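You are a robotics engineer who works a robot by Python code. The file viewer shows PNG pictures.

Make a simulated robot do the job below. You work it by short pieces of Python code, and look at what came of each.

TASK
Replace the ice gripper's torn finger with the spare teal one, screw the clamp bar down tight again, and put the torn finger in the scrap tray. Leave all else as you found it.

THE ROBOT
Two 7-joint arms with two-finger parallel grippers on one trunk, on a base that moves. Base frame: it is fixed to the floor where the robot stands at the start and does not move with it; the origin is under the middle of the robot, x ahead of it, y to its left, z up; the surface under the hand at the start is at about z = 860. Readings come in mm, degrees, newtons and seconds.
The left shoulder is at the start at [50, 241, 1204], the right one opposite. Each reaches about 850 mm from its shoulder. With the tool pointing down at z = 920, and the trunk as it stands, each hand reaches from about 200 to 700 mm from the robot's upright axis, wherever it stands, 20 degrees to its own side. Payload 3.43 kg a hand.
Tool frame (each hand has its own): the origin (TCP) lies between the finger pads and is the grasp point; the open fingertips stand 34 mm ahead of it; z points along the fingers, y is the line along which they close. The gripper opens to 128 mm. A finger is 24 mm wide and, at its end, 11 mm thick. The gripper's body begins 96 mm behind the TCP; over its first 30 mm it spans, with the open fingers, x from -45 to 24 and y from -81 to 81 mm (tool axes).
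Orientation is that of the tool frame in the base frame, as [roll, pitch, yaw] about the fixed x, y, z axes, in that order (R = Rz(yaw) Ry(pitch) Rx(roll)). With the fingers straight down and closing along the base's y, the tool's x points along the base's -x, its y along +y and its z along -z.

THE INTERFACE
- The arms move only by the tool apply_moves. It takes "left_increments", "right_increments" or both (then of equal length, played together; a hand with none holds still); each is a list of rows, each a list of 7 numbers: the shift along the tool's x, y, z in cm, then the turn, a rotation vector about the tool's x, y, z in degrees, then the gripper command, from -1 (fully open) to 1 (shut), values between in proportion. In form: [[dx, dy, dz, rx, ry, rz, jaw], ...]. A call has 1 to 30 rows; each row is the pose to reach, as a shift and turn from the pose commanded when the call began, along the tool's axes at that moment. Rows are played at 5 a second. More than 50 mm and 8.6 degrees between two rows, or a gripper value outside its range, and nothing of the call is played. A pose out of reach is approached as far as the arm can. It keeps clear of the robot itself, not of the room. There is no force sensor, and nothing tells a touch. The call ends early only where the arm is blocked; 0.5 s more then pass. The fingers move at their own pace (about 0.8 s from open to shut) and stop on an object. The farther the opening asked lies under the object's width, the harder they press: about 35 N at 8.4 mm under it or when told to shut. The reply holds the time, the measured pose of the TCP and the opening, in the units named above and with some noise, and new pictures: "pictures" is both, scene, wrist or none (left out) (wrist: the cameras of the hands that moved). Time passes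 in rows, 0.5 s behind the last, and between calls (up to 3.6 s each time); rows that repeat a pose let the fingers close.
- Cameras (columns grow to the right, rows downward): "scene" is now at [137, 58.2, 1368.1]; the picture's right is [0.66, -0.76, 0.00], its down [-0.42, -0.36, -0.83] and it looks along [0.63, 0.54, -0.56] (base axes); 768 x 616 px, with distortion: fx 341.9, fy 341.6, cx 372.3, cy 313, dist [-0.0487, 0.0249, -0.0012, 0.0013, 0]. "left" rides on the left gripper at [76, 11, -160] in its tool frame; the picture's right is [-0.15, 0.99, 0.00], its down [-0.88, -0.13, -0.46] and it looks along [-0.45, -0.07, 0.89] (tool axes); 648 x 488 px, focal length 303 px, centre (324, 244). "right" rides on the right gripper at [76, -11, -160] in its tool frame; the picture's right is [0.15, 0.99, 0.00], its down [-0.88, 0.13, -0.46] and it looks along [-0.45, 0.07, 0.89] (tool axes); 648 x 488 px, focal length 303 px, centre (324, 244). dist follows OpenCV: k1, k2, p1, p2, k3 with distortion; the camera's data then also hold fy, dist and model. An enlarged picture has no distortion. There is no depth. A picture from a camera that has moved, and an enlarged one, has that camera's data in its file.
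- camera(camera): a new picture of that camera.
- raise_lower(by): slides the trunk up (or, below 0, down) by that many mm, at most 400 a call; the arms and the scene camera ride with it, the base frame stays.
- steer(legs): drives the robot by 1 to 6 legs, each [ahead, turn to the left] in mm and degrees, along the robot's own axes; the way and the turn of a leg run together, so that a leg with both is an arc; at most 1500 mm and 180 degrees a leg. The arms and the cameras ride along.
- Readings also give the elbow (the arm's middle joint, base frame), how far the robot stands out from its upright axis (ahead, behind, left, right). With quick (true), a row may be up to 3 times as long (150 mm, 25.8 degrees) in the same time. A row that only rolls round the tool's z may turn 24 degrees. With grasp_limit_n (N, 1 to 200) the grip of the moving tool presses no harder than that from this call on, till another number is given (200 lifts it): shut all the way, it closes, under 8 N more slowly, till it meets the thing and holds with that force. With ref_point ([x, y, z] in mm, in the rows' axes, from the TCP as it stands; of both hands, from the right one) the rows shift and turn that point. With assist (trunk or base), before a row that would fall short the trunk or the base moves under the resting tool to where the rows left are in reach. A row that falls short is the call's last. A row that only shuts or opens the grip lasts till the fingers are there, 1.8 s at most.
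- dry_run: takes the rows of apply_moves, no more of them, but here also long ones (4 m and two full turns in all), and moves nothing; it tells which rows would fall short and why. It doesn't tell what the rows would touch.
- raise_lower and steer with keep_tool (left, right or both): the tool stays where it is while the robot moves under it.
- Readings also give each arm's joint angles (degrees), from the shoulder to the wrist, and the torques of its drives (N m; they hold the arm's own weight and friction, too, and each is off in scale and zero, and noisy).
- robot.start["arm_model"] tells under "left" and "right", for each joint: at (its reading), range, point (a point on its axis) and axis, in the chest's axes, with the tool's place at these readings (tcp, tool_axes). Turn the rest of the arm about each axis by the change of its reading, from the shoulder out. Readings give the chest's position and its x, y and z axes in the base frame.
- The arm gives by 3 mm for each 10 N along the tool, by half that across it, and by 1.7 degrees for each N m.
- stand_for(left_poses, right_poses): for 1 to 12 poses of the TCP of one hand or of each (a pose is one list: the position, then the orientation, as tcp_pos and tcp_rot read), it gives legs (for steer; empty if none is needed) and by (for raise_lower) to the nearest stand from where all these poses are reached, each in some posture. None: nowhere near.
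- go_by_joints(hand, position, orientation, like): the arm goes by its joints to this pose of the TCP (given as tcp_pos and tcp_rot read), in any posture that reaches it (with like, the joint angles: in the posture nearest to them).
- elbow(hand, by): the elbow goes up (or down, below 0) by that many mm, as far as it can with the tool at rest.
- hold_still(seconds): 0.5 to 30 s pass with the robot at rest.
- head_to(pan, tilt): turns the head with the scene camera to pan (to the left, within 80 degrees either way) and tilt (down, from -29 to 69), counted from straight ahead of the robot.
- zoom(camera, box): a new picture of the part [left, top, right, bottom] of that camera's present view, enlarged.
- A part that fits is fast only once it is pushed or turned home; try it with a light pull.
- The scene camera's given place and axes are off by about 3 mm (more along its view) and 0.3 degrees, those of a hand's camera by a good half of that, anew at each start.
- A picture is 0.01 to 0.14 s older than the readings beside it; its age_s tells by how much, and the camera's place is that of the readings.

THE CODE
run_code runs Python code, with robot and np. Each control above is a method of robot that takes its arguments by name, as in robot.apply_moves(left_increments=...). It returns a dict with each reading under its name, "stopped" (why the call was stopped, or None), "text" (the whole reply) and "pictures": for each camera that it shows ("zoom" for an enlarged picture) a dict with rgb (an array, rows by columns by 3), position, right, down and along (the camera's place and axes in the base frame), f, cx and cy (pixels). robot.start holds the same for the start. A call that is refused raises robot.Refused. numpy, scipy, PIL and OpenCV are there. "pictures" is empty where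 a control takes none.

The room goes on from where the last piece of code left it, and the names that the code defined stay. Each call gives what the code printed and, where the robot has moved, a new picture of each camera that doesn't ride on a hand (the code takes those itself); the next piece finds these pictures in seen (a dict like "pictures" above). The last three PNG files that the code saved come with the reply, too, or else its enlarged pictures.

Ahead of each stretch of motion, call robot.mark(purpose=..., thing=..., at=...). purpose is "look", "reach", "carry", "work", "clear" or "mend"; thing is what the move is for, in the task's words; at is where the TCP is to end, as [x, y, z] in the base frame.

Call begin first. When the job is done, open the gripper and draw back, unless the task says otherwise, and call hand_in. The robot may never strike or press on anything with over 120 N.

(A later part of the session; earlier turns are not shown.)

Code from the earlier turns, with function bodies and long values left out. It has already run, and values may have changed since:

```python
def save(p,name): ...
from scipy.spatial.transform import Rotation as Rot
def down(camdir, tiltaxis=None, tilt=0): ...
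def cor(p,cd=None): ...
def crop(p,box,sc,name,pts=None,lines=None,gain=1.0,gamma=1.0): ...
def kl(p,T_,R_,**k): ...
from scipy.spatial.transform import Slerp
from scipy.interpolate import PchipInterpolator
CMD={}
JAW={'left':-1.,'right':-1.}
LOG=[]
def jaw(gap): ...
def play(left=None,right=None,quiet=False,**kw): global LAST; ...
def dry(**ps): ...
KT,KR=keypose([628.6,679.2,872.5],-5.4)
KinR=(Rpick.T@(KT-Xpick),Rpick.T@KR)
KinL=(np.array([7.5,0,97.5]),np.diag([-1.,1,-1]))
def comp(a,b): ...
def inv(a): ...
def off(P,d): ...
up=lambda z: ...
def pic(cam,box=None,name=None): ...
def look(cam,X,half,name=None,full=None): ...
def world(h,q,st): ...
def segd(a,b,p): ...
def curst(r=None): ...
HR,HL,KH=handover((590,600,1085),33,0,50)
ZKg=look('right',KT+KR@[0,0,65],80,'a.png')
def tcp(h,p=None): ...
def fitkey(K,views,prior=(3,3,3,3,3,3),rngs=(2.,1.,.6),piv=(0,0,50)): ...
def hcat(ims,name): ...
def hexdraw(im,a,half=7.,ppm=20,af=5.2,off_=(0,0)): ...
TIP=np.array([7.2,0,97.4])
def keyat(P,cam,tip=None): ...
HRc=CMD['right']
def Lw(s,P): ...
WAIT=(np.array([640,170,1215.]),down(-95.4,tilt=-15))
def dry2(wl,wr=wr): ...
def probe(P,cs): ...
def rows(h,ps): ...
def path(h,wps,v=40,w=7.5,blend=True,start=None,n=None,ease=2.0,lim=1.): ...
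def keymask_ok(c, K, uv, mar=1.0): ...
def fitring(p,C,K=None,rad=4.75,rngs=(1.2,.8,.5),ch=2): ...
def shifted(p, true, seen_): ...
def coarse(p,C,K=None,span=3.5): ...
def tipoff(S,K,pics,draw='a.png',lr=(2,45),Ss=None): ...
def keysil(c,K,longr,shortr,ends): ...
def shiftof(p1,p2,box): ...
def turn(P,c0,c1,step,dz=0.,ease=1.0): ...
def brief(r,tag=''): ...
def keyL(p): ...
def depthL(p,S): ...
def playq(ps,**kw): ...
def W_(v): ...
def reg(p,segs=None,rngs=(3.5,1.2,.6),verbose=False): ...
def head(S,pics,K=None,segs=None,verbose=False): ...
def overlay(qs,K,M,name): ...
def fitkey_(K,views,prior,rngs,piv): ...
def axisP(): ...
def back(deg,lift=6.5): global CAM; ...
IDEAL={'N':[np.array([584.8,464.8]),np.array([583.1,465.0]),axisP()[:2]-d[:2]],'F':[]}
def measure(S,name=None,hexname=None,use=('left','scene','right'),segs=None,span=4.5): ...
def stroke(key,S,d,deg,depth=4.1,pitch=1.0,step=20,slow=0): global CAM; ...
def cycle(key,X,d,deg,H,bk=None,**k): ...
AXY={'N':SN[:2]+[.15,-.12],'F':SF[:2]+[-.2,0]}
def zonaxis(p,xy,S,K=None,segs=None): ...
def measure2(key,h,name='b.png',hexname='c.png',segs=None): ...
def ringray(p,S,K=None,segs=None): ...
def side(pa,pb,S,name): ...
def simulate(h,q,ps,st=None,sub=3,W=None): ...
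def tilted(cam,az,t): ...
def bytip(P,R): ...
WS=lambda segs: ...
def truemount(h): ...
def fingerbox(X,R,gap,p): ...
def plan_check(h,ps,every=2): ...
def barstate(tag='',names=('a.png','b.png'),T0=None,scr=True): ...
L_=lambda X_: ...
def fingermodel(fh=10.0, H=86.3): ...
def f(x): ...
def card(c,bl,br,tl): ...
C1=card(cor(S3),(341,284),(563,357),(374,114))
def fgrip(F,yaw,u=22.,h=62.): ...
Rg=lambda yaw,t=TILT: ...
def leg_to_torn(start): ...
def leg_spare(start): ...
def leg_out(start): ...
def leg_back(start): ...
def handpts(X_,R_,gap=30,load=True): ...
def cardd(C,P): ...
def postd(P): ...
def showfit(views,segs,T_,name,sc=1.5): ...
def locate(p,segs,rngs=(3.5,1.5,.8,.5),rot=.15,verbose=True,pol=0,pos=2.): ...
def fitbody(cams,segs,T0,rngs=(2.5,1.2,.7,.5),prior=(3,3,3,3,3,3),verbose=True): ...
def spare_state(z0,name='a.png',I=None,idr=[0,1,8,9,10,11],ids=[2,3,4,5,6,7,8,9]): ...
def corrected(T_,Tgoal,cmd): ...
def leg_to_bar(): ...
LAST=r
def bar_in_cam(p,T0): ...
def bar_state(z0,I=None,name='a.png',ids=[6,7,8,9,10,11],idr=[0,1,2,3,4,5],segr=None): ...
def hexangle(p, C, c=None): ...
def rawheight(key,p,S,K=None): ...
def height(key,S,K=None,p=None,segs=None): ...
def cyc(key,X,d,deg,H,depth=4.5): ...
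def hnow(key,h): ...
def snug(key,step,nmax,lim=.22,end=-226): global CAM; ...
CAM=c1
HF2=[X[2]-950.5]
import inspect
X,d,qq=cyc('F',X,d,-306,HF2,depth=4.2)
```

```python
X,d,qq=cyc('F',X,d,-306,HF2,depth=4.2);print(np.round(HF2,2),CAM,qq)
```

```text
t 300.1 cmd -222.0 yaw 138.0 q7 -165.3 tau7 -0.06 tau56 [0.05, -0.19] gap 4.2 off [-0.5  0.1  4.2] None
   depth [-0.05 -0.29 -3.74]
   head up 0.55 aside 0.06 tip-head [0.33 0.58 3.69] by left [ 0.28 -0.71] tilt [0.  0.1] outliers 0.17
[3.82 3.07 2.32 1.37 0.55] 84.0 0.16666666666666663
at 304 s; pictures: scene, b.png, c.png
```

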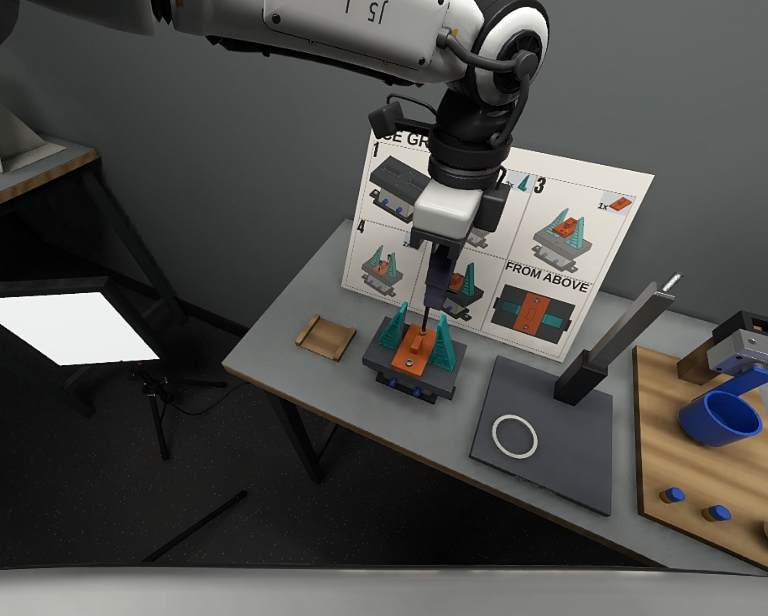

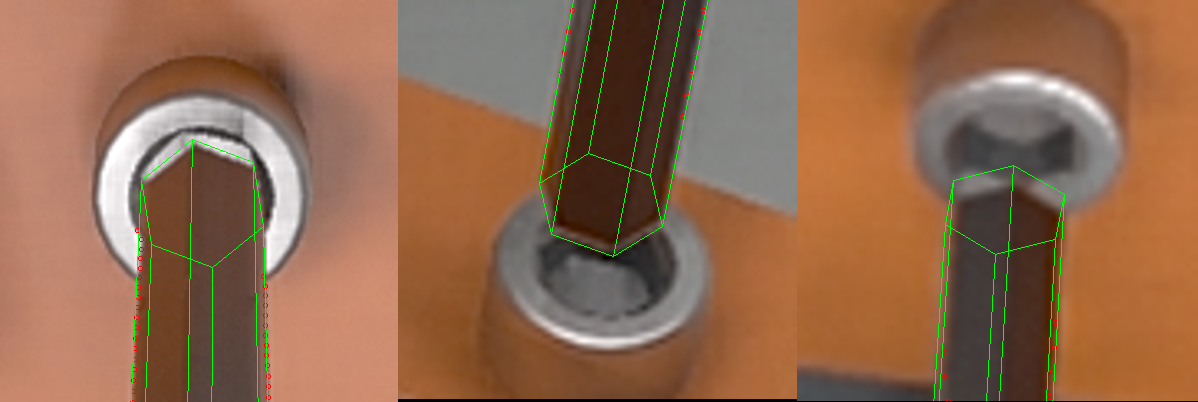

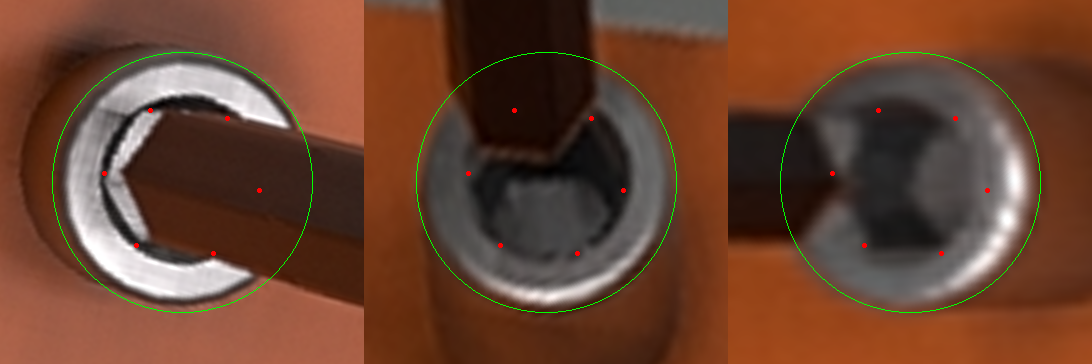

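```python
r,x,p=stroke('F',X,d,-240,depth=4.2,pitch=.8,step=19)
print(hnow('F',0))
if abs(r['left_joint torques'][6])<.27: r=snug('F',22,3,lim=.3)
look('left',np.r_[AXY['F'],958],54,'a.png');
```

```text
t 308.2 cmd -156.0 yaw -156.0 q7 -100.4 tau7 -0.08 tau56 [0.2, -0.23] gap 4.2 off [-1.   1.7  1.3] None
   depth [-0.05 -0.26 -1.01]
[0.11 0.05]
[0.16 0.09] t 309.4 cmd -178.0 yaw -177.8 q7 -122.0 tau7 -0.15 tau56 [0.56, 0.18] gap 4.2 off [-0.   1.3  2.7] None
[0.17 0.06] t 310.5 cmd -200.0 yaw 160.0 q7 -143.8 tau7 -0.19 tau56 [0.3, 0.32] gap 4.2 off [0.3 0.4 0.8] None
[0.13 0.03] t 311.6 cmd -222.0 yaw 138.6 q7 -164.8 tau7 -0.24 tau56 [0.13, 0.17] gap 4.2 off [-0.5  0.8  0.6] None
at 312 s; pictures: scene, a.png
```

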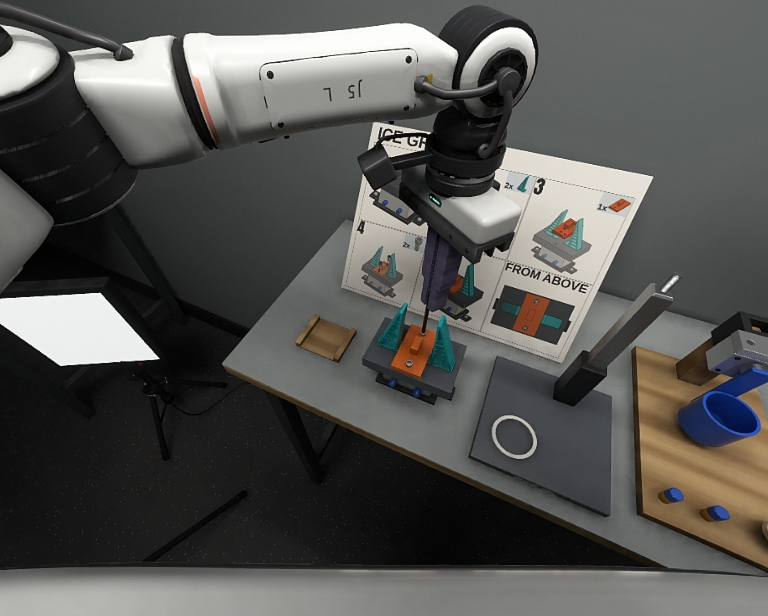

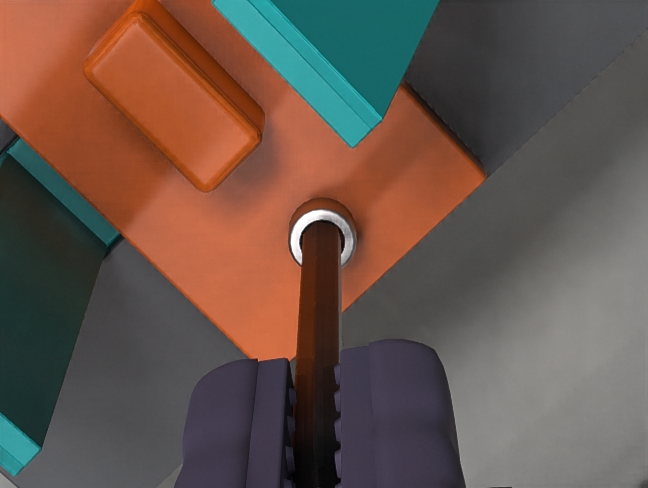

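```python
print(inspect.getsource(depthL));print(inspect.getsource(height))
S=np.r_[AXY['F'],950.5]
for i in range(2):
    p=look('left',S+[0,0,8],54);print(depthL(p,S)[0].round(2))
print([ (r_['time_s'],r_['left_joint torques'][6]) for r_ in LOG if 'left_joint torques' in r_])
print(axisP())
hcat([look(c,S+[0,0,8],hh)['rgb'] for c,hh in(('scene',64),('right',54))],'b.png')
```

```text
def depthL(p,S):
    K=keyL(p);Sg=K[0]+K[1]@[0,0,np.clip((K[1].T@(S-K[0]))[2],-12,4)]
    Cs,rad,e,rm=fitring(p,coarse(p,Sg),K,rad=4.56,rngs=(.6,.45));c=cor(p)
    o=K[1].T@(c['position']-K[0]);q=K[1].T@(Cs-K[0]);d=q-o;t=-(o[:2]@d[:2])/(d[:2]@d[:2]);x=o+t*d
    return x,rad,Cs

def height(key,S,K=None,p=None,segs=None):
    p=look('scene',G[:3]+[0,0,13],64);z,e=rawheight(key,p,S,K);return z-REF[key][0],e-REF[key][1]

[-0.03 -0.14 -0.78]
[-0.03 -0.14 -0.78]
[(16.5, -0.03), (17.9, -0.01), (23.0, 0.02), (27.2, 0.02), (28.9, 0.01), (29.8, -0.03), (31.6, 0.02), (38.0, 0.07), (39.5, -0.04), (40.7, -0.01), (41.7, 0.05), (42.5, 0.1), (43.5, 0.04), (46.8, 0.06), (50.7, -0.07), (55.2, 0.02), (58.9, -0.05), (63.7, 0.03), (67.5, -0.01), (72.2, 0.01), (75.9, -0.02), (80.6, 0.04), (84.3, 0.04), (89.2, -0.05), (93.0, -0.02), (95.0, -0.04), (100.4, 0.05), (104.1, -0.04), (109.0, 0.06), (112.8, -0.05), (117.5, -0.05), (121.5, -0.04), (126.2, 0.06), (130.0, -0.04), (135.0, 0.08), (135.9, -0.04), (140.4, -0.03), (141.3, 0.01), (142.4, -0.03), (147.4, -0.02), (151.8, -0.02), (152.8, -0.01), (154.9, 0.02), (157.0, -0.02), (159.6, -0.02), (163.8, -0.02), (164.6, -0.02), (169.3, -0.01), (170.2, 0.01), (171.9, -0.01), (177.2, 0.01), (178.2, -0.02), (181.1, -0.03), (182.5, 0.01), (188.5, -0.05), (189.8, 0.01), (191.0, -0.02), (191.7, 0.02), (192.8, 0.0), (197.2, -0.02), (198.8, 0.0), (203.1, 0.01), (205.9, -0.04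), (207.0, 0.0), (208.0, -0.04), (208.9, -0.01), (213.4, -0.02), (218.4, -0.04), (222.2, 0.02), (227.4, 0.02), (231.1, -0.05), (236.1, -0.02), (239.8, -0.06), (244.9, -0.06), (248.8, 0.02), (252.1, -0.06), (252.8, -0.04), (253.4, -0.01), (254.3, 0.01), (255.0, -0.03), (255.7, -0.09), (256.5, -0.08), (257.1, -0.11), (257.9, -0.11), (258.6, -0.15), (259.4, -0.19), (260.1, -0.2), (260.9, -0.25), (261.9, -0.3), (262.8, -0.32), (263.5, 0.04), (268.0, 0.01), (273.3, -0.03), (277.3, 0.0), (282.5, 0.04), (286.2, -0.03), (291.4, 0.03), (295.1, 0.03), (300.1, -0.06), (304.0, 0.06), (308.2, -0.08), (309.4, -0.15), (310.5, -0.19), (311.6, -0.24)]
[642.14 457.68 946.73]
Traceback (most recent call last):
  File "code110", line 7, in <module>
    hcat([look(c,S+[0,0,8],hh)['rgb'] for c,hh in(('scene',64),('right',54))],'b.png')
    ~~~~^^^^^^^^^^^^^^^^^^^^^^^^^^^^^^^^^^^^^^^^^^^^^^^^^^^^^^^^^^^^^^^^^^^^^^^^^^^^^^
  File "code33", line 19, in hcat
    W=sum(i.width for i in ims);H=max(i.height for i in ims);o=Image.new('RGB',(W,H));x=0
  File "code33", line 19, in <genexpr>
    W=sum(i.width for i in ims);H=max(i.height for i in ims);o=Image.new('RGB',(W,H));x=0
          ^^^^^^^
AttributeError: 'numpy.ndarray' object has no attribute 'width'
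at 312 s; pictures: 724_zoom.png, 726_zoom.png, 728_zoom.png
```

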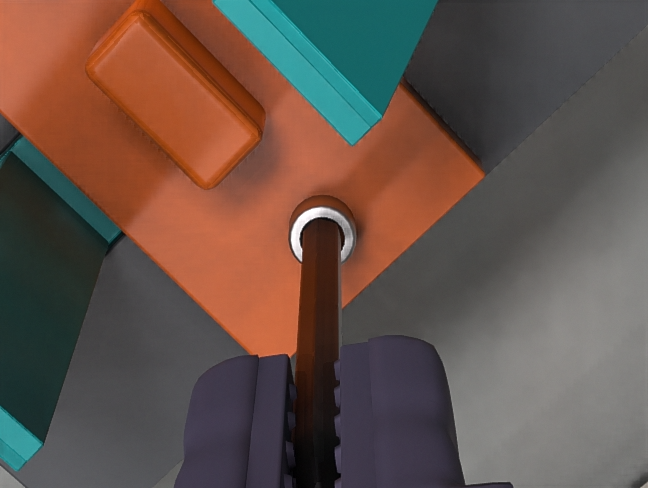

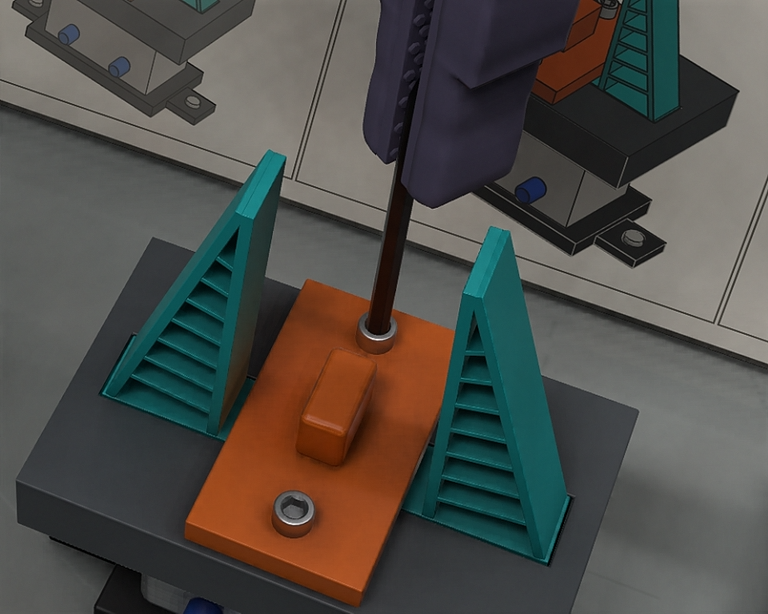

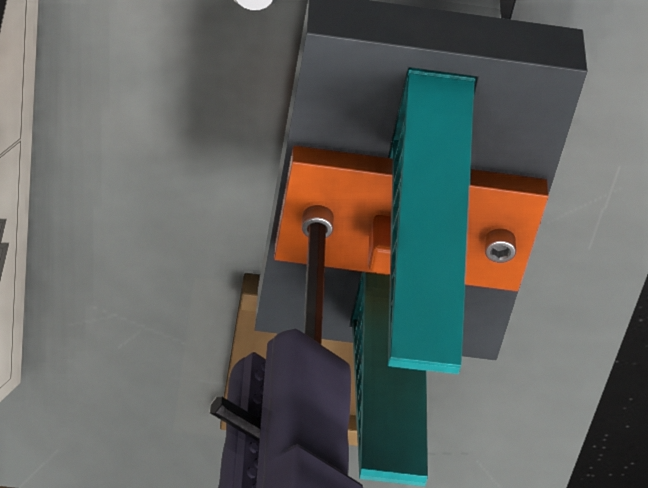

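```python
P=axisP()
ps=[(*keyat(P+up(z),CAM+b),1.) for z,b in((0,4),(2,6),(5.5,6))]+turn(P+up(7.8),CAM+6,CAM+68,23);CAM+=68
r=play(left=ps,quiet=True,quick=True);brief(r)
X,d,qq,qs=measure2('F',0.1)
```

```text
t 313.5 cmd -154.0 yaw -154.0 q7 -99.1 tau7 -0.03 tau56 [0.11, 0.08] gap 4.2 off [-0.3  0.1  0.7] None
   head up -0.04 aside 0.05 tip-head [-0.44 -0.12  3.66] by left [0.74 0.24] tilt [-0.2 -0.4] outliers 0.11
at 313 s; pictures: scene, b.png, c.png
```

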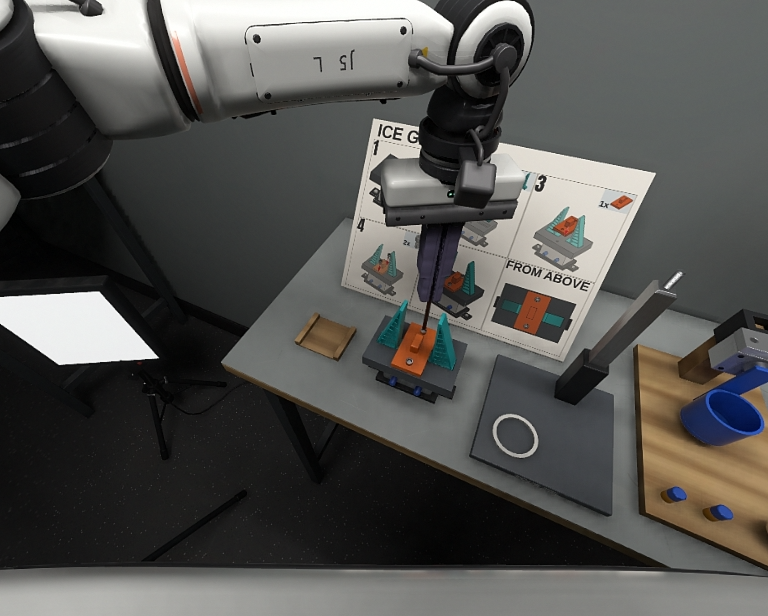

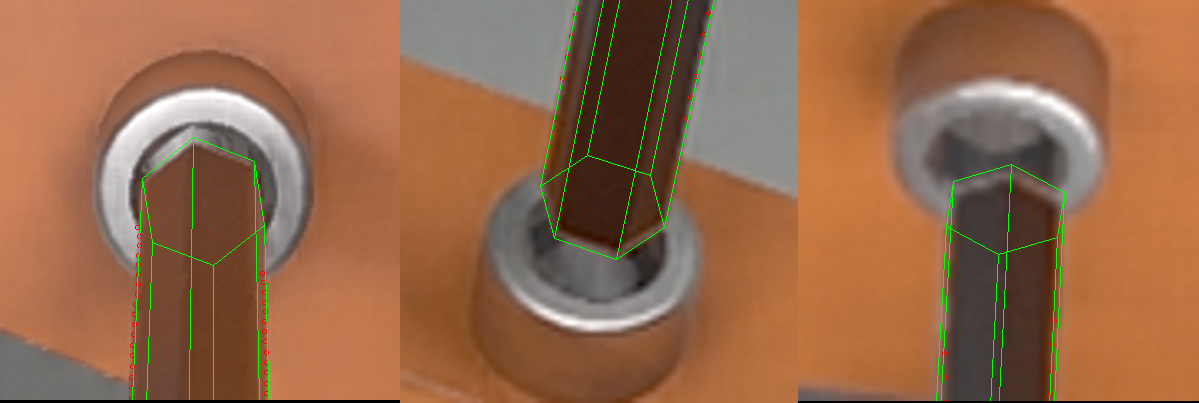

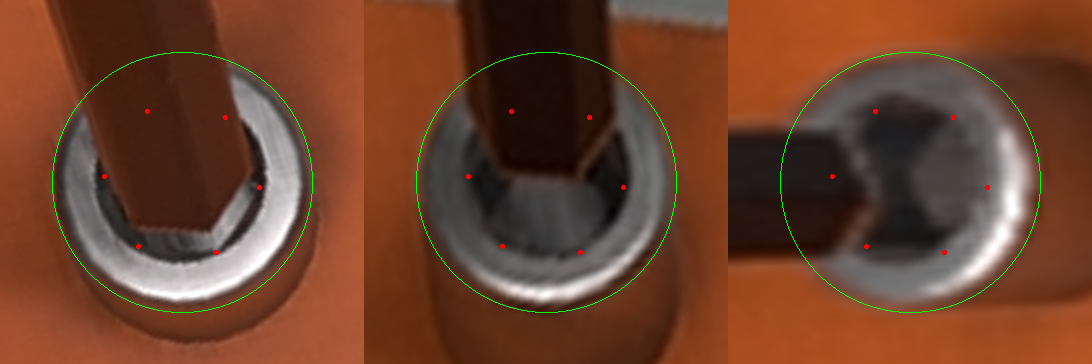

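```python
IDEAL['F'].append(axisP()[:2]-d[:2])
r,x,p=stroke('F',X,d,-40,depth=4.0,pitch=0,step=8)
print(hnow('F',0));save(p,'a.png')
```

```text
t 316.0 cmd -194.0 yaw 166.3 q7 -138.1 tau7 -0.34 tau56 [-0.04, 0.22] gap 4.2 off [ 0.5 -0.2  1.4] None
   depth [-0.02 -0.11 -0.91]
[0.07 0.06]
at 316 s; pictures: scene, a.png
```

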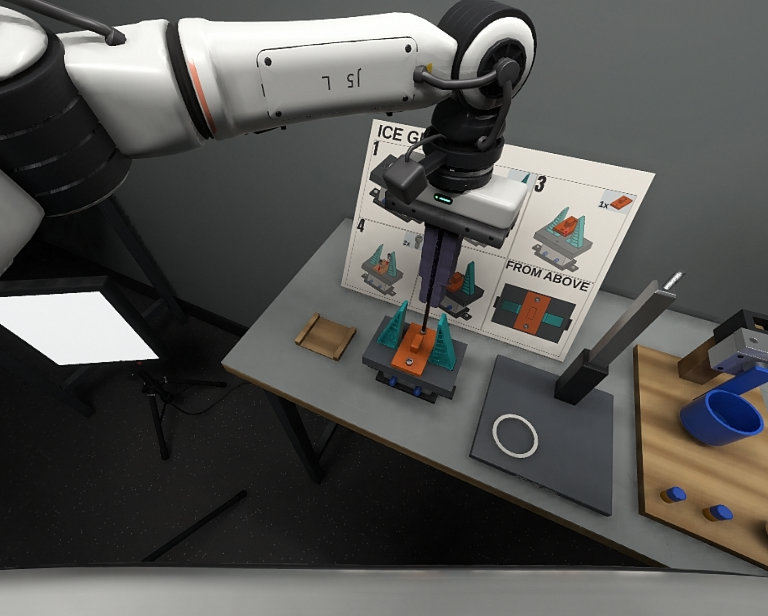

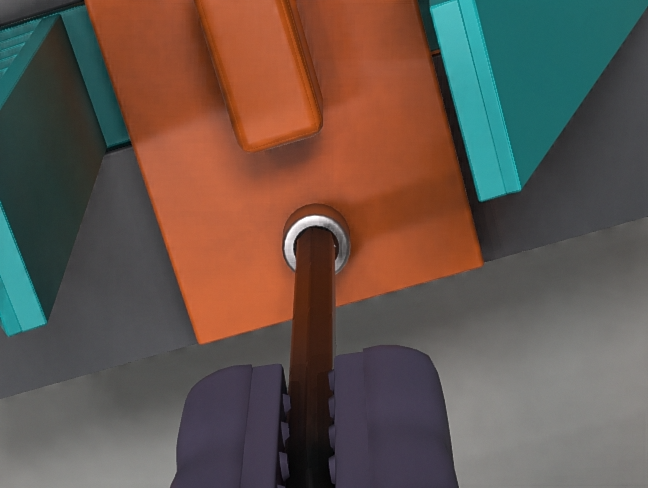

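```python
np.set_printoptions(precision=2,suppress=True,linewidth=200)
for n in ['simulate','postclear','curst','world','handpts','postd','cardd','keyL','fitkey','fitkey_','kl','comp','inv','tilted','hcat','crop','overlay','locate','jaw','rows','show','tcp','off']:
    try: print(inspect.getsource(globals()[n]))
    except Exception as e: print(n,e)
for n in ['HR','HL','KH','HRc','KinR','KinL','KT','KR','Xpick','Xg','Rpick','Rmid','PARK','WAIT','VIA','GS','SETP','C1','C2','POST','TILT']:
    print(n,globals().get(n))
print(LAST['text'])
```

```text
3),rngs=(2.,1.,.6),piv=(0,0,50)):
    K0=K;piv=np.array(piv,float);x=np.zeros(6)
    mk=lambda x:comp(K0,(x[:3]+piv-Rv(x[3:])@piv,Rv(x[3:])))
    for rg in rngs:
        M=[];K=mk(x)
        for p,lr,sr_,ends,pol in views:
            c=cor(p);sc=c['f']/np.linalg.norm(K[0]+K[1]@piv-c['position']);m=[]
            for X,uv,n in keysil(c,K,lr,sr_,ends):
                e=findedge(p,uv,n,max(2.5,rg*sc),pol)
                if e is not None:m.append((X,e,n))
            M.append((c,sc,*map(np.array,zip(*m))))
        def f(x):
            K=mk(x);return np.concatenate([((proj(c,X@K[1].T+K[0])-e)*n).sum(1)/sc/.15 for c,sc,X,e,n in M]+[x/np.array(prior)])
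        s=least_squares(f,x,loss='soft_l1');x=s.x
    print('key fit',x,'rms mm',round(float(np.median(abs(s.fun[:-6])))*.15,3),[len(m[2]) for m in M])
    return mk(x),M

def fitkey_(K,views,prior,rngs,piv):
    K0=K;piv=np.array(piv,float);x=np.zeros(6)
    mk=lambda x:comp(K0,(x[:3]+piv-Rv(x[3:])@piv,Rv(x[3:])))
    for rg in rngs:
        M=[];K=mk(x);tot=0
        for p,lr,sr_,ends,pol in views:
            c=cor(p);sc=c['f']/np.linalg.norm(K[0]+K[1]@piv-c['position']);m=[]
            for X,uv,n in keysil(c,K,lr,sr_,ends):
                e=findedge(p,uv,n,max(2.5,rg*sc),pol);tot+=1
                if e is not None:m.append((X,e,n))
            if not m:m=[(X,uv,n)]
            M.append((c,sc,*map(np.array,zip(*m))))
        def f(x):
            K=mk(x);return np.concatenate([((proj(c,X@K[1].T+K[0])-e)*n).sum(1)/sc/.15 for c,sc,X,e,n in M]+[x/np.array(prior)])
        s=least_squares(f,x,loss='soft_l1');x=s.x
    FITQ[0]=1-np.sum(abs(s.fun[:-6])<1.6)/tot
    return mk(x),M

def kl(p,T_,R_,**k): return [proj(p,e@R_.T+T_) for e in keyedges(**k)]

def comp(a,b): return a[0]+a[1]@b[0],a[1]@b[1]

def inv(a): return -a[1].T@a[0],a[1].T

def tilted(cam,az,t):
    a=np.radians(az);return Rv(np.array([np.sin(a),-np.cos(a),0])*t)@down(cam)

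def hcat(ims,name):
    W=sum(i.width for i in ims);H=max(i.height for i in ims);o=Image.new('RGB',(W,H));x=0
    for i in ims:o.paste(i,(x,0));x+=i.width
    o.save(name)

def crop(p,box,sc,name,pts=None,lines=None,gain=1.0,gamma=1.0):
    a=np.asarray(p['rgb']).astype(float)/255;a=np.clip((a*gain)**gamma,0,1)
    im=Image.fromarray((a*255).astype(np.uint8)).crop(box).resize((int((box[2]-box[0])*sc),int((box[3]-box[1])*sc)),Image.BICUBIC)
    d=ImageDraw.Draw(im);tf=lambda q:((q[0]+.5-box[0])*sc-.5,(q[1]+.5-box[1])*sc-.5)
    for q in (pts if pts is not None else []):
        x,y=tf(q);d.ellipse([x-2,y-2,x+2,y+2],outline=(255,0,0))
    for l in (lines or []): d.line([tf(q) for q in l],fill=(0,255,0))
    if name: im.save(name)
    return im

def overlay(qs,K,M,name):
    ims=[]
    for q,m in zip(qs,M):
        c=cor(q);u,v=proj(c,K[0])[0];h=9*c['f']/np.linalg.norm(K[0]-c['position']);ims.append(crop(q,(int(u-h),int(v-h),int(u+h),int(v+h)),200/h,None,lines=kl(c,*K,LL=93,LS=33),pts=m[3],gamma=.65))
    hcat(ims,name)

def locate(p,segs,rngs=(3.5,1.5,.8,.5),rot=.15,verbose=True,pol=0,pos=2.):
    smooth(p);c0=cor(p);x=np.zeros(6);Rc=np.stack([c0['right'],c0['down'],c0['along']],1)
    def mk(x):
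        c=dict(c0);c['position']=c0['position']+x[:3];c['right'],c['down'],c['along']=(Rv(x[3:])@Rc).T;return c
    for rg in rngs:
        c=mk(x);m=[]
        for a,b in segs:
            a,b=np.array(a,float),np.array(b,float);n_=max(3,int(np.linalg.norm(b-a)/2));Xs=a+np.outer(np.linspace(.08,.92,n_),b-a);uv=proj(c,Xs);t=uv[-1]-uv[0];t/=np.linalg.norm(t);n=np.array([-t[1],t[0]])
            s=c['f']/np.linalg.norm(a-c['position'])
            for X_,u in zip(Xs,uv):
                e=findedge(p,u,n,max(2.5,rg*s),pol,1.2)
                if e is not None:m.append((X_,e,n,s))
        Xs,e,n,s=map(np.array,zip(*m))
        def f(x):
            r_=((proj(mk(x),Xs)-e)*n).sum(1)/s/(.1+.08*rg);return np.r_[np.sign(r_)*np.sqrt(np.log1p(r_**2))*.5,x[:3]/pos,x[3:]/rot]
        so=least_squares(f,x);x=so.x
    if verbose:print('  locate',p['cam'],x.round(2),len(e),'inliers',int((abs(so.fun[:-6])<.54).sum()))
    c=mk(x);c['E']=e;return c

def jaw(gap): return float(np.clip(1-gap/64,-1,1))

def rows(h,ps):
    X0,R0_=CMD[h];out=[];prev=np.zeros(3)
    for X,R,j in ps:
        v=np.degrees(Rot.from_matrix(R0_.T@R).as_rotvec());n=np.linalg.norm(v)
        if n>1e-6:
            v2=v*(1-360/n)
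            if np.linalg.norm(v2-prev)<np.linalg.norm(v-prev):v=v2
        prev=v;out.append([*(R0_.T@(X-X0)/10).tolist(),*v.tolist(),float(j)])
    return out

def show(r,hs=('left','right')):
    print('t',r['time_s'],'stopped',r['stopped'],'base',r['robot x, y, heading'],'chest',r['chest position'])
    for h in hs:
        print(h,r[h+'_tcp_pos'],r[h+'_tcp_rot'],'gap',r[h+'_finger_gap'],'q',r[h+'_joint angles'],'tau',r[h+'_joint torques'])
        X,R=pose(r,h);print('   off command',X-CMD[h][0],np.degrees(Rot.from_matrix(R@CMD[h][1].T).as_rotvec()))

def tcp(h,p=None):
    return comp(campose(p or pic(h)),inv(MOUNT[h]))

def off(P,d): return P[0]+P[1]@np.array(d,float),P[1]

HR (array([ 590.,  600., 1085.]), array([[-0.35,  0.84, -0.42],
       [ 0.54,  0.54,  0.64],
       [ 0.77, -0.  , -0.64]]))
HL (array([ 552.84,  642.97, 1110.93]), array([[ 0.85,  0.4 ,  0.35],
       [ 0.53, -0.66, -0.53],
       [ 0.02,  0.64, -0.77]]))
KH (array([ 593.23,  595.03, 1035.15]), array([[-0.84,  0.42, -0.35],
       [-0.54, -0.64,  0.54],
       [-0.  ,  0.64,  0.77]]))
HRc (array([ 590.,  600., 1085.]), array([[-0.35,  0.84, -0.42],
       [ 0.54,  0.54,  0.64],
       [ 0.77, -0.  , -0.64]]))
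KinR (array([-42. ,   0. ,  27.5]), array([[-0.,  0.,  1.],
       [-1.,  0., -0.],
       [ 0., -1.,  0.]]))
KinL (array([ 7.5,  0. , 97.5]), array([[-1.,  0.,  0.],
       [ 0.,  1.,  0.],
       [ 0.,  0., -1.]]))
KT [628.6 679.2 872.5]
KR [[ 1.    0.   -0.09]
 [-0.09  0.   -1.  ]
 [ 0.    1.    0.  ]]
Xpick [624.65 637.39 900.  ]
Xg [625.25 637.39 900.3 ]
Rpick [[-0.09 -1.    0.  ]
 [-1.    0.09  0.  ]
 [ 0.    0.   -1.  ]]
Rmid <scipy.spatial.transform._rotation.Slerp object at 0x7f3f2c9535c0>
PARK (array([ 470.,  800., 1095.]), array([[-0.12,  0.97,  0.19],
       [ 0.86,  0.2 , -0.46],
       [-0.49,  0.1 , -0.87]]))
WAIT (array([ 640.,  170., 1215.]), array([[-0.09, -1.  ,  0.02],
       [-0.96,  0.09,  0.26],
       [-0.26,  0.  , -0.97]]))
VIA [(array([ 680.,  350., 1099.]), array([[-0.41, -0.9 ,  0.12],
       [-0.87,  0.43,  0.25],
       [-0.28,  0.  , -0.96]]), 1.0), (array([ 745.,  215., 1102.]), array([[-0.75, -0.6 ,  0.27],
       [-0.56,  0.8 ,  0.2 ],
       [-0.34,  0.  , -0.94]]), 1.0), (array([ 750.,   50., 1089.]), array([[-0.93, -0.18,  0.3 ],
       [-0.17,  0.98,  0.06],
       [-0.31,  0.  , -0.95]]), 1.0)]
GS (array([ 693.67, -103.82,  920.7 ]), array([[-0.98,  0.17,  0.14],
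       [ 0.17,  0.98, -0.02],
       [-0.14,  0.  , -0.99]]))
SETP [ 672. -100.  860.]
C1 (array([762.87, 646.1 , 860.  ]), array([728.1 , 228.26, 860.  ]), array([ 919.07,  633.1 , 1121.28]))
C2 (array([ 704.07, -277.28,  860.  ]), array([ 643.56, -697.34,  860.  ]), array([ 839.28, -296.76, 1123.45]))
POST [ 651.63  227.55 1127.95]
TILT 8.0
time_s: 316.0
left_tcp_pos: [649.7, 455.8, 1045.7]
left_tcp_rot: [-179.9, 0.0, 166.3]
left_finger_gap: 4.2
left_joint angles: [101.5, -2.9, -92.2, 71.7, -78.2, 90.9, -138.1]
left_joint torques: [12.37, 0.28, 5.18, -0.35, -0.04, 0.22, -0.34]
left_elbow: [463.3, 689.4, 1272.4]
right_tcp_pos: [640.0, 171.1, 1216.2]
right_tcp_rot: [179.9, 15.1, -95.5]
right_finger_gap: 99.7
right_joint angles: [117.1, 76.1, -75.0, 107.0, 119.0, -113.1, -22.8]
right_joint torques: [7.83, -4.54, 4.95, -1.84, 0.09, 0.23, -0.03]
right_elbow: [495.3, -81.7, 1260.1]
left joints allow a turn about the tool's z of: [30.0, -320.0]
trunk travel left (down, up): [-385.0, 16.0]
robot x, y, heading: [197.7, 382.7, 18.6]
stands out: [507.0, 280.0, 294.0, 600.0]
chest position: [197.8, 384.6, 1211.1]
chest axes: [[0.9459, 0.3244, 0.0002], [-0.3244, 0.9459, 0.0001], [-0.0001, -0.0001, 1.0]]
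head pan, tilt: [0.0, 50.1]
at 316 s; pictures: none, as the robot has not moved
```

```python
import linecache
src={k:''.join(v[2]) for k,v in linecache.cache.items() if k.startswith('code') and len(v)>2}
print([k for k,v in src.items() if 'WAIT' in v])
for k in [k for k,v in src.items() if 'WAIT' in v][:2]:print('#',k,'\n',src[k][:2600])
pL=pic('left');print('key in left',comp(inv(tcp('left',pL)),keyL(pL)),TIP)
```

```text
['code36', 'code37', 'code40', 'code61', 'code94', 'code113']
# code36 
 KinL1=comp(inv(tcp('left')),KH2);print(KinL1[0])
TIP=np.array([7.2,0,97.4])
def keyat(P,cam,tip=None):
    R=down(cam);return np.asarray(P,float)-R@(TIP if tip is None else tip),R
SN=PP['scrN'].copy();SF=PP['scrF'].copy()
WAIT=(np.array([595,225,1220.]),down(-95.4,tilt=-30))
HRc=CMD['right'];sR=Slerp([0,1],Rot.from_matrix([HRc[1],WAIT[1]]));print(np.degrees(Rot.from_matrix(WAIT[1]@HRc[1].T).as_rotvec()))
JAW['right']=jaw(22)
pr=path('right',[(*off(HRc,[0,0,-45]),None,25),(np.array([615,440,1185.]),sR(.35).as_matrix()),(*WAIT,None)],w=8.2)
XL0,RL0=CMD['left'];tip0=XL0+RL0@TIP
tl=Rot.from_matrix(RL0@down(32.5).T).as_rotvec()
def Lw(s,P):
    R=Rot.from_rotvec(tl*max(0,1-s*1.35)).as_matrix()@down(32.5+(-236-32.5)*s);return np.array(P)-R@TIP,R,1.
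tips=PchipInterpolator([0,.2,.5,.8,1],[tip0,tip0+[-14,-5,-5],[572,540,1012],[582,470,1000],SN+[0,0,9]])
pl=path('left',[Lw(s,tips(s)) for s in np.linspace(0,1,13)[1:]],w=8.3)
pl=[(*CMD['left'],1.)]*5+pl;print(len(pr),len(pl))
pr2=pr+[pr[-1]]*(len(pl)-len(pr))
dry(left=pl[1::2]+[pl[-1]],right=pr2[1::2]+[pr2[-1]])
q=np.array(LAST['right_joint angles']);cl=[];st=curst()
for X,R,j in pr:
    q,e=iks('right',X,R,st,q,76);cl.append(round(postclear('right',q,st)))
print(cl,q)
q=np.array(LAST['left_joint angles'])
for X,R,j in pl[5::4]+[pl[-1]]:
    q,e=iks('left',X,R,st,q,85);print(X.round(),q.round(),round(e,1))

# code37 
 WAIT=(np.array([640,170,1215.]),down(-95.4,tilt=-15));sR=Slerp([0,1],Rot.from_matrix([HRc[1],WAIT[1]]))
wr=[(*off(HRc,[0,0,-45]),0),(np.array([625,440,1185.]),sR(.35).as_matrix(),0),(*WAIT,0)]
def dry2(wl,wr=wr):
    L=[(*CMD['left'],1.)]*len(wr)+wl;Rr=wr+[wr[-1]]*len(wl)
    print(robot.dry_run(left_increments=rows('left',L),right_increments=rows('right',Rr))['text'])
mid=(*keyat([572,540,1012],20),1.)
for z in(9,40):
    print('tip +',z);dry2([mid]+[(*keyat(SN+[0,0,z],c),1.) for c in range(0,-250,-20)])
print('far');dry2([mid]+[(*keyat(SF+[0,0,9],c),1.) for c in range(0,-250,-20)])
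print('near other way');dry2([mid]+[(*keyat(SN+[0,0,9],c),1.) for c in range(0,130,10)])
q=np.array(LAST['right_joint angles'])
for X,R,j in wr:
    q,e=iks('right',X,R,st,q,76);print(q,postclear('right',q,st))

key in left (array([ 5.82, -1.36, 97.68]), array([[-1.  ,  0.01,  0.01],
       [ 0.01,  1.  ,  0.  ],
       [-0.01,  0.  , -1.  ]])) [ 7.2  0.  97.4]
at 316 s; pictures: none, as the robot has not moved
```

```python
HLh=comp(KH,inv(KinL));preR=off(HRc,[0,0,-42])
tl=Rot.from_matrix(HLh[1]@down(33).T).as_rotvec();print(np.degrees(tl),HLh[0])
P=axisP();c0=CAM+7
def Lw(s,Pt):
    R=Rot.from_rotvec(tl*np.clip((s-.3)/.7,0,1)).as_matrix()@down(c0+(33-c0)*s);return np.array(Pt)-R@TIP,R,1.
tips=PchipInterpolator([0,.13,.3,.55,.8,1],[P+up(9),P+up(45),[642,500,1018],[622,562,1030],[602,588,1033],KH[0]])
pl0=[(*keyat(P+up(z),CAM+b),1.) for z,b in((0,5),(2,7),(6,7))]
pl=pl0+path('left',[Lw(s,tips(s)) for s in np.linspace(0,1,17)[1:]],w=8.3,start=pl0[-1][:2],ease=1.5)
sR=Slerp([0,1],Rot.from_matrix([WAIT[1],HRc[1]]))
pr_=path('right',[(np.array([622,420,1188.]),sR(.62).as_matrix(),jaw(50)),(*preR,jaw(24))],w=8.2)
pr=[(*CMD['right'],JAW['right'])]*(len(pl)-len(pr_))+pr_
print(len(pl),len(pr_))
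ql=simulate('left',LAST['left_joint angles'],pl);qr=plan_check('right',pr);st=curst()
def caps(h,q):
    X_,R_,P_,A_=world(h,q,st);s=1 if h=='left' else -1
    f=lambda *a:X_+R_@np.array(a,float)
    return [(P_[3],P_[5],50),(P_[5],f(0,0,-130),55),(f(-10,-60,-120),f(-10,60,-120),40),(f(90,11*s,-170),f(95,11*s,-170),38),(f(0,0,-96),f(0,0,0),32),(f(0,0,0),f(0,0,20),20)]
def capd(A_,B_):
    return min(min(segd(b[0],b[1],a[0]+(a[1]-a[0])*t) for t in np.linspace(0,1,12))-a[2]-b[2] for a in A_ for b in B_)
print([round(capd(caps('left',a),caps('right',b))) for a,b in zip(ql,qr)])
for i in range(0,len(pl),3):
    t_=pl[i][0]+pl[i][1]@TIP;print(t_.round(),L_(t_).round(),ql[i].round(),'card',round(cardd(C1,handpts(*pl[i][:2],load=False)*[1,1,1])),pr[i][0].round())
print(ql[-1].round())
dry(left=pl[1::2]+[pl[-1]],right=pr[1::2]+[pr[-1]]);
```

```text
[-33.55 -21.79   0.  ] [ 552.81  643.5  1109.84]
32 21
32 rows; post clearance [147, 147, 147, 147, 147, 147, 147, 147, 147, 147, 147, 145, 139, 132, 127, 124, 123, 123, 125, 128, 132, 138, 144, 151, 152, 143, 133, 123, 113, 103, 97, 95] 
  end q [ 106.   29. -102.   90.  146.  -54.  119.] err 0.0
[160, 160, 159, 159, 160, 163, 169, 178, 193, 199, 201, 198, 186, 170, 156, 145, 136, 129, 123, 121, 121, 124, 130, 138, 130, 111, 92, 73, 55, 37, 25, 21]
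[642. 458. 947.] [29. -1. 10.] [ 102.   -3.  -93.   72.  -78.   91. -133.] card 149 [ 640.  170. 1215.]
[642. 458. 958.] [29. -1. 21.] [ 103.   -3.  -92.   72.  -77.   92. -129.] card 156 [ 640.  170. 1215.]
[642. 458. 990.] [29. -2. 54.] [ 107.   -3.  -91.   70.  -74.   94. -106.] card 163 [ 640.  170. 1215.]
[ 642.  480. 1011.] [27. 20. 74.] [110.   1. -92.  71. -71.  94. -83.] card 171 [ 640.  170. 1215.]
[ 641.  511. 1021.] [23. 52. 85.] [112.   9. -93.  78. -69.  92. -61.] card 182 [ 639.  191. 1215.]
[ 632.  541. 1027.] [11. 81. 90.] [113.  21. -94.  89. -68.  86. -38.] card 202 [ 635.  255. 1211.]
[ 621.  563. 1030.] [ -2. 102.  94.] [114.  32. -95.  98. -66.  80. -17.] card 219 [ 630.  319. 1204.]
[ 612.  577. 1032.] [-12. 114.  95.] [114.  41. -97. 106. -65.  74.   4.] card 235 [ 625.  382. 1195.]
[ 604.  586. 1033.] [-22. 123.  96.] [115.  49. -98. 111. -64.  68.  25.] card 250 [ 620.  446. 1181.]
[ 598.  592. 1034.] [-28. 128.  97.] [ 115.   57. -101.  116.  -62.   62.   44.] card 264 [ 614.  509. 1152.]
[ 593.  595. 1035.] [-32. 130.  98.] [ 115.   63. -103.  119.  -60.   56.   62.] card 273 [ 608.  568. 1115.]
[ 115.   63. -103.  119.  -60.   56.   64.]
every row is in reach
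at 316 s; pictures: scene
```

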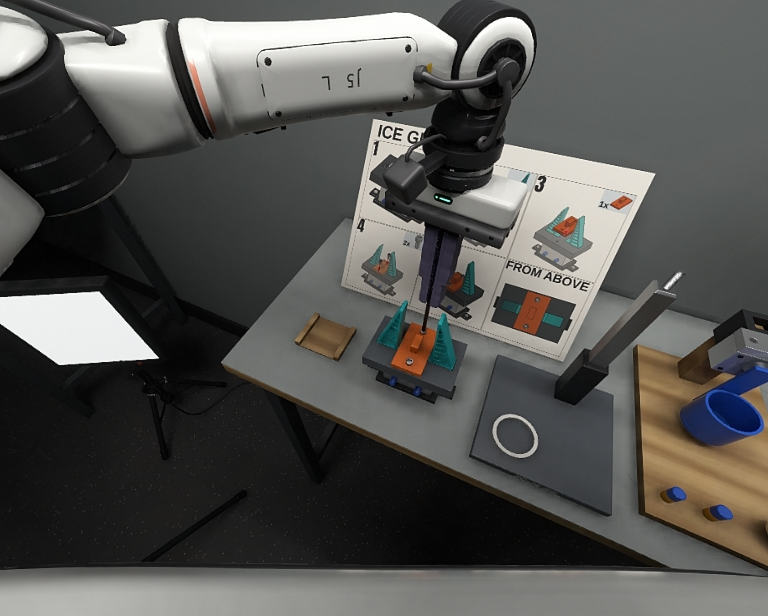

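```python
tips=PchipInterpolator([0,.14,.32,.58,.8,1],[P+up(9),P+up(45)+[1,0,0],[646,482,1026],[628,553,1034],[604,585,1035],KH[0]])
pl=pl0+path('left',[Lw(s,tips(s)) for s in np.linspace(0,1,17)[1:]],w=9,start=pl0[-1][:2],ease=2,n=27,lim=1.3)
pr=[(*CMD['right'],JAW['right'])]*(len(pl)-len(pr_))+pr_
ql=simulate('left',LAST['left_joint angles'],pl);qr=simulate('right',LAST['right_joint angles'],pr)
cl=[round(capd(caps('left',a),caps('right',b))) for a,b in zip(ql,qr)];print(len(pl),cl)
print([L_(p_[0]+p_[1]@TIP).round().tolist() for p_ in pl[4:16]])
assert len(pl)<=30 and min(cl[:-3])>45
robot.mark(purpose='carry',thing='hex key (back to the other hand, to return it to its rest)',at=HLh[0].tolist())
r=play(left=pl,right=pr,quick=True)
pL=pic('left');Kn=keyL(pL);print('key by left',Kn[0],'planned',KH[0])
A1=look('right',Kn[0]+Kn[1]@[0,0,45],90);A2=look('scene',Kn[0]+Kn[1]@[0,0,50],70)
crop(A1,(0,0,648,488),1.4,'a.png',lines=kl(cor(A1),*Kn,LL=93,LS=33),gain=1.5)
crop(A2,(0,0,768,614),1.2,'b.png',lines=kl(cor(A2),*Kn,LL=93,LS=33),gain=1.6);
```

```text
30 [160, 160, 159, 159, 159, 163, 169, 177, 189, 177, 153, 128, 112, 100, 93, 89, 89, 90, 94, 101, 111, 123, 123, 107, 89, 72, 54, 37, 25, 21]
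[[29.0, -1.0, 30.0], [29.0, -1.0, 42.0], [30.0, -1.0, 51.0], [30.0, -0.0, 61.0], [31.0, 3.0, 70.0], [31.0, 10.0, 79.0], [31.0, 16.0, 86.0], [31.0, 24.0, 90.0], [28.0, 33.0, 92.0], [25.0, 44.0, 93.0], [21.0, 56.0, 95.0], [17.0, 68.0, 96.0]]
t 322.5 stopped None base [197.7, 382.7, 18.6] chest [197.8, 384.4, 1214.0]
left [555.0, 644.6, 1109.5] [139.7, 0.1, 32.9] gap 4.2 q [113.6, 63.4, -102.8, 118.7, -59.9, 55.6, 63.3] tau [9.79, -2.75, 6.37, -1.15, 0.17, -0.63, -0.07]
   off command [ 1.91  0.99 -0.26] [-0.31 -0.08 -0.1 ]
right [605.9, 574.4, 1111.2] [179.7, -50.1, 123.2] gap 24.8 q [102.3, 29.8, -98.3, 90.3, 141.5, -55.2, 121.4] tau [14.49, -0.15, 6.96, -1.48, 0.72, 0.48, -0.02]
   off command [-1.62  1.38 -0.8 ] [ 0.19 -0.11 -0.03]
key by left [ 592.63  595.5  1034.06] planned [ 593.23  595.03 1035.15]
at 322 s; pictures: scene, a.png, b.png
```

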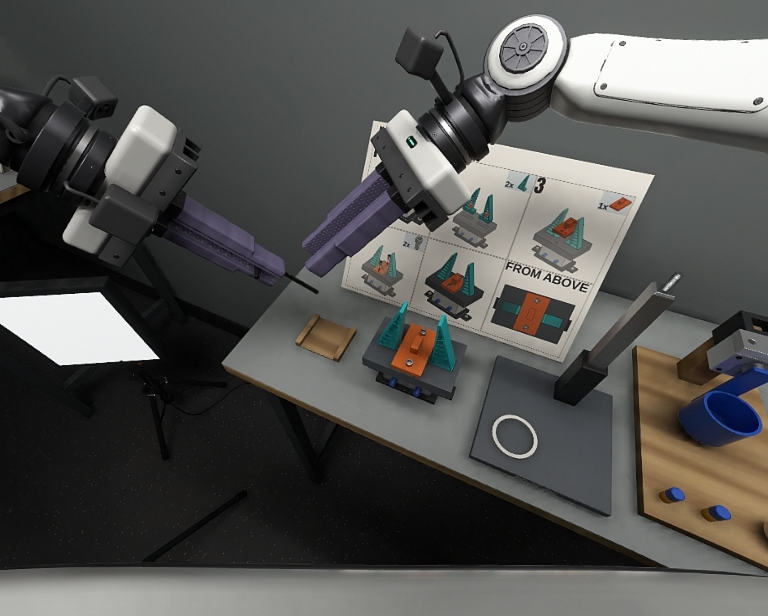

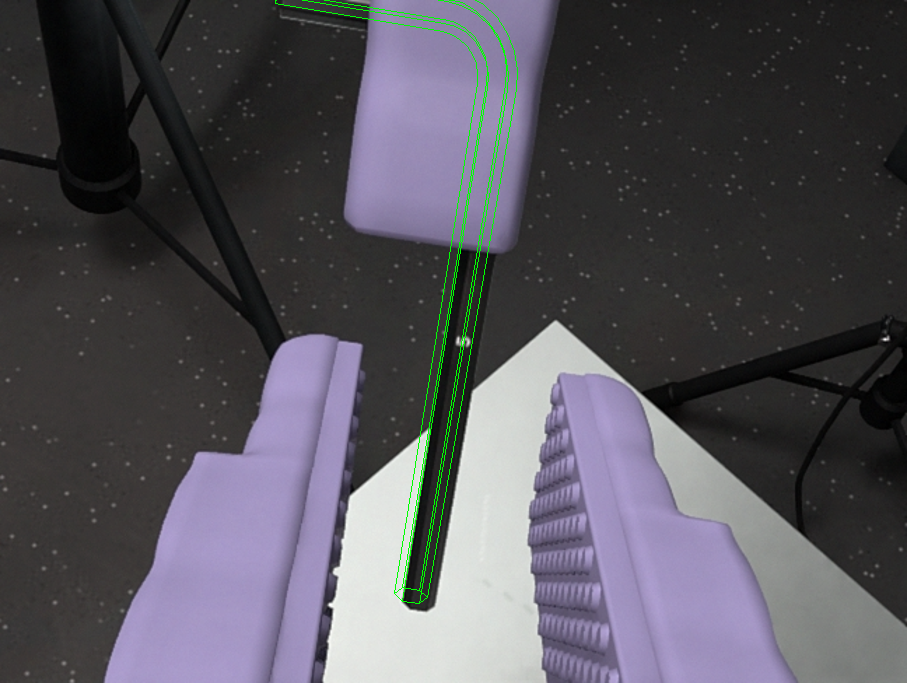

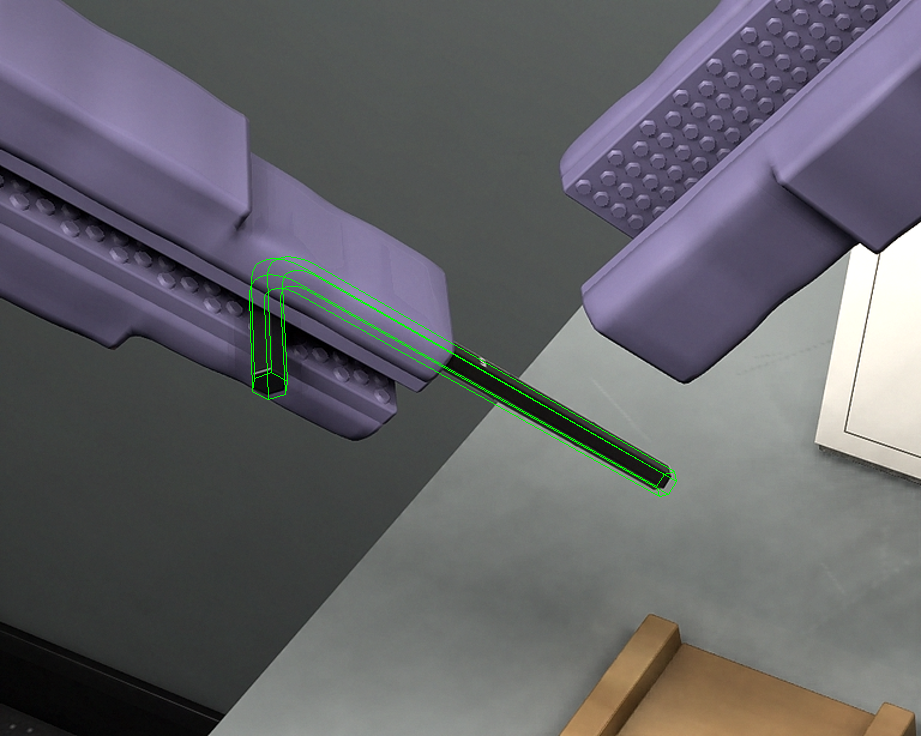

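```python
K2,M=fitkey(Kn,[(A1,[(3,58)],[],'',1),(A2,[(3,58)],[],'',1)],prior=(2,2,1,.7,.7,.1),rngs=(1.6,.9,.5),piv=(0,0,40))
TRs=[tcp('right') for i in range(4)];print([t[0] for t in TRs],tcp('right',A1)[0],CMD['right'][0])
k=comp(inv(tcp('right',A1)),K2);print('key in right',k[0],'at grip point',k[0]+k[1]@[0,0,42],np.degrees(Rot.from_matrix(k[1]@KinR[1].T).as_rotvec()))
k=comp(inv(tcp('right',A1)),Kn);print('by left only',k[0],'at grip point',k[0]+k[1]@[0,0,42],np.degrees(Rot.from_matrix(k[1]@KinR[1].T).as_rotvec()))
k0=comp(inv(tcp('right',ZKg)),(KT,KR));print('at pick',k0[0],k0[0]+k0[1]@[0,0,42])
crop(A1,(0,0,648,488),1.4,'a.png',lines=kl(cor(A1),*K2,LL=93,LS=33),gain=1.5)
crop(ZKg,(0,0,648,488),1.4,'b.png',lines=kl(cor(ZKg),KT,KR,LL=93,LS=33))
Z=look('scene',KT+KR@[0,0,45],64);crop(Z,(0,0,768,614),1.2,'c.png',lines=kl(cor(Z),KT,KR,LL=93,LS=33),gain=1.3);
```

```text
key fit [-1.32 -0.17 -7.2  -0.16  0.23  0.  ] rms mm 0.027 [74, 69]
[array([ 606.48,  572.94, 1111.87]), array([ 606.48,  572.94, 1111.87]), array([ 606.48,  572.94, 1111.87]), array([ 606.48,  572.94, 1111.87])] [ 606.48  572.94 1111.87] [ 607.52  573.02 1112.  ]
key in right [-49.82   1.98  70.56] at grip point [-7.82  2.27 70.55] [0.65 0.01 0.39]
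by left only [-42.61   0.59  70.28] at grip point [-0.61  1.04 70.39] [ 0.65 -0.15  0.62]
at pick [-40.2    0.88  27.54] [ 1.8   0.88 27.56]
at 322 s; pictures: a.png, b.png, c.png
```

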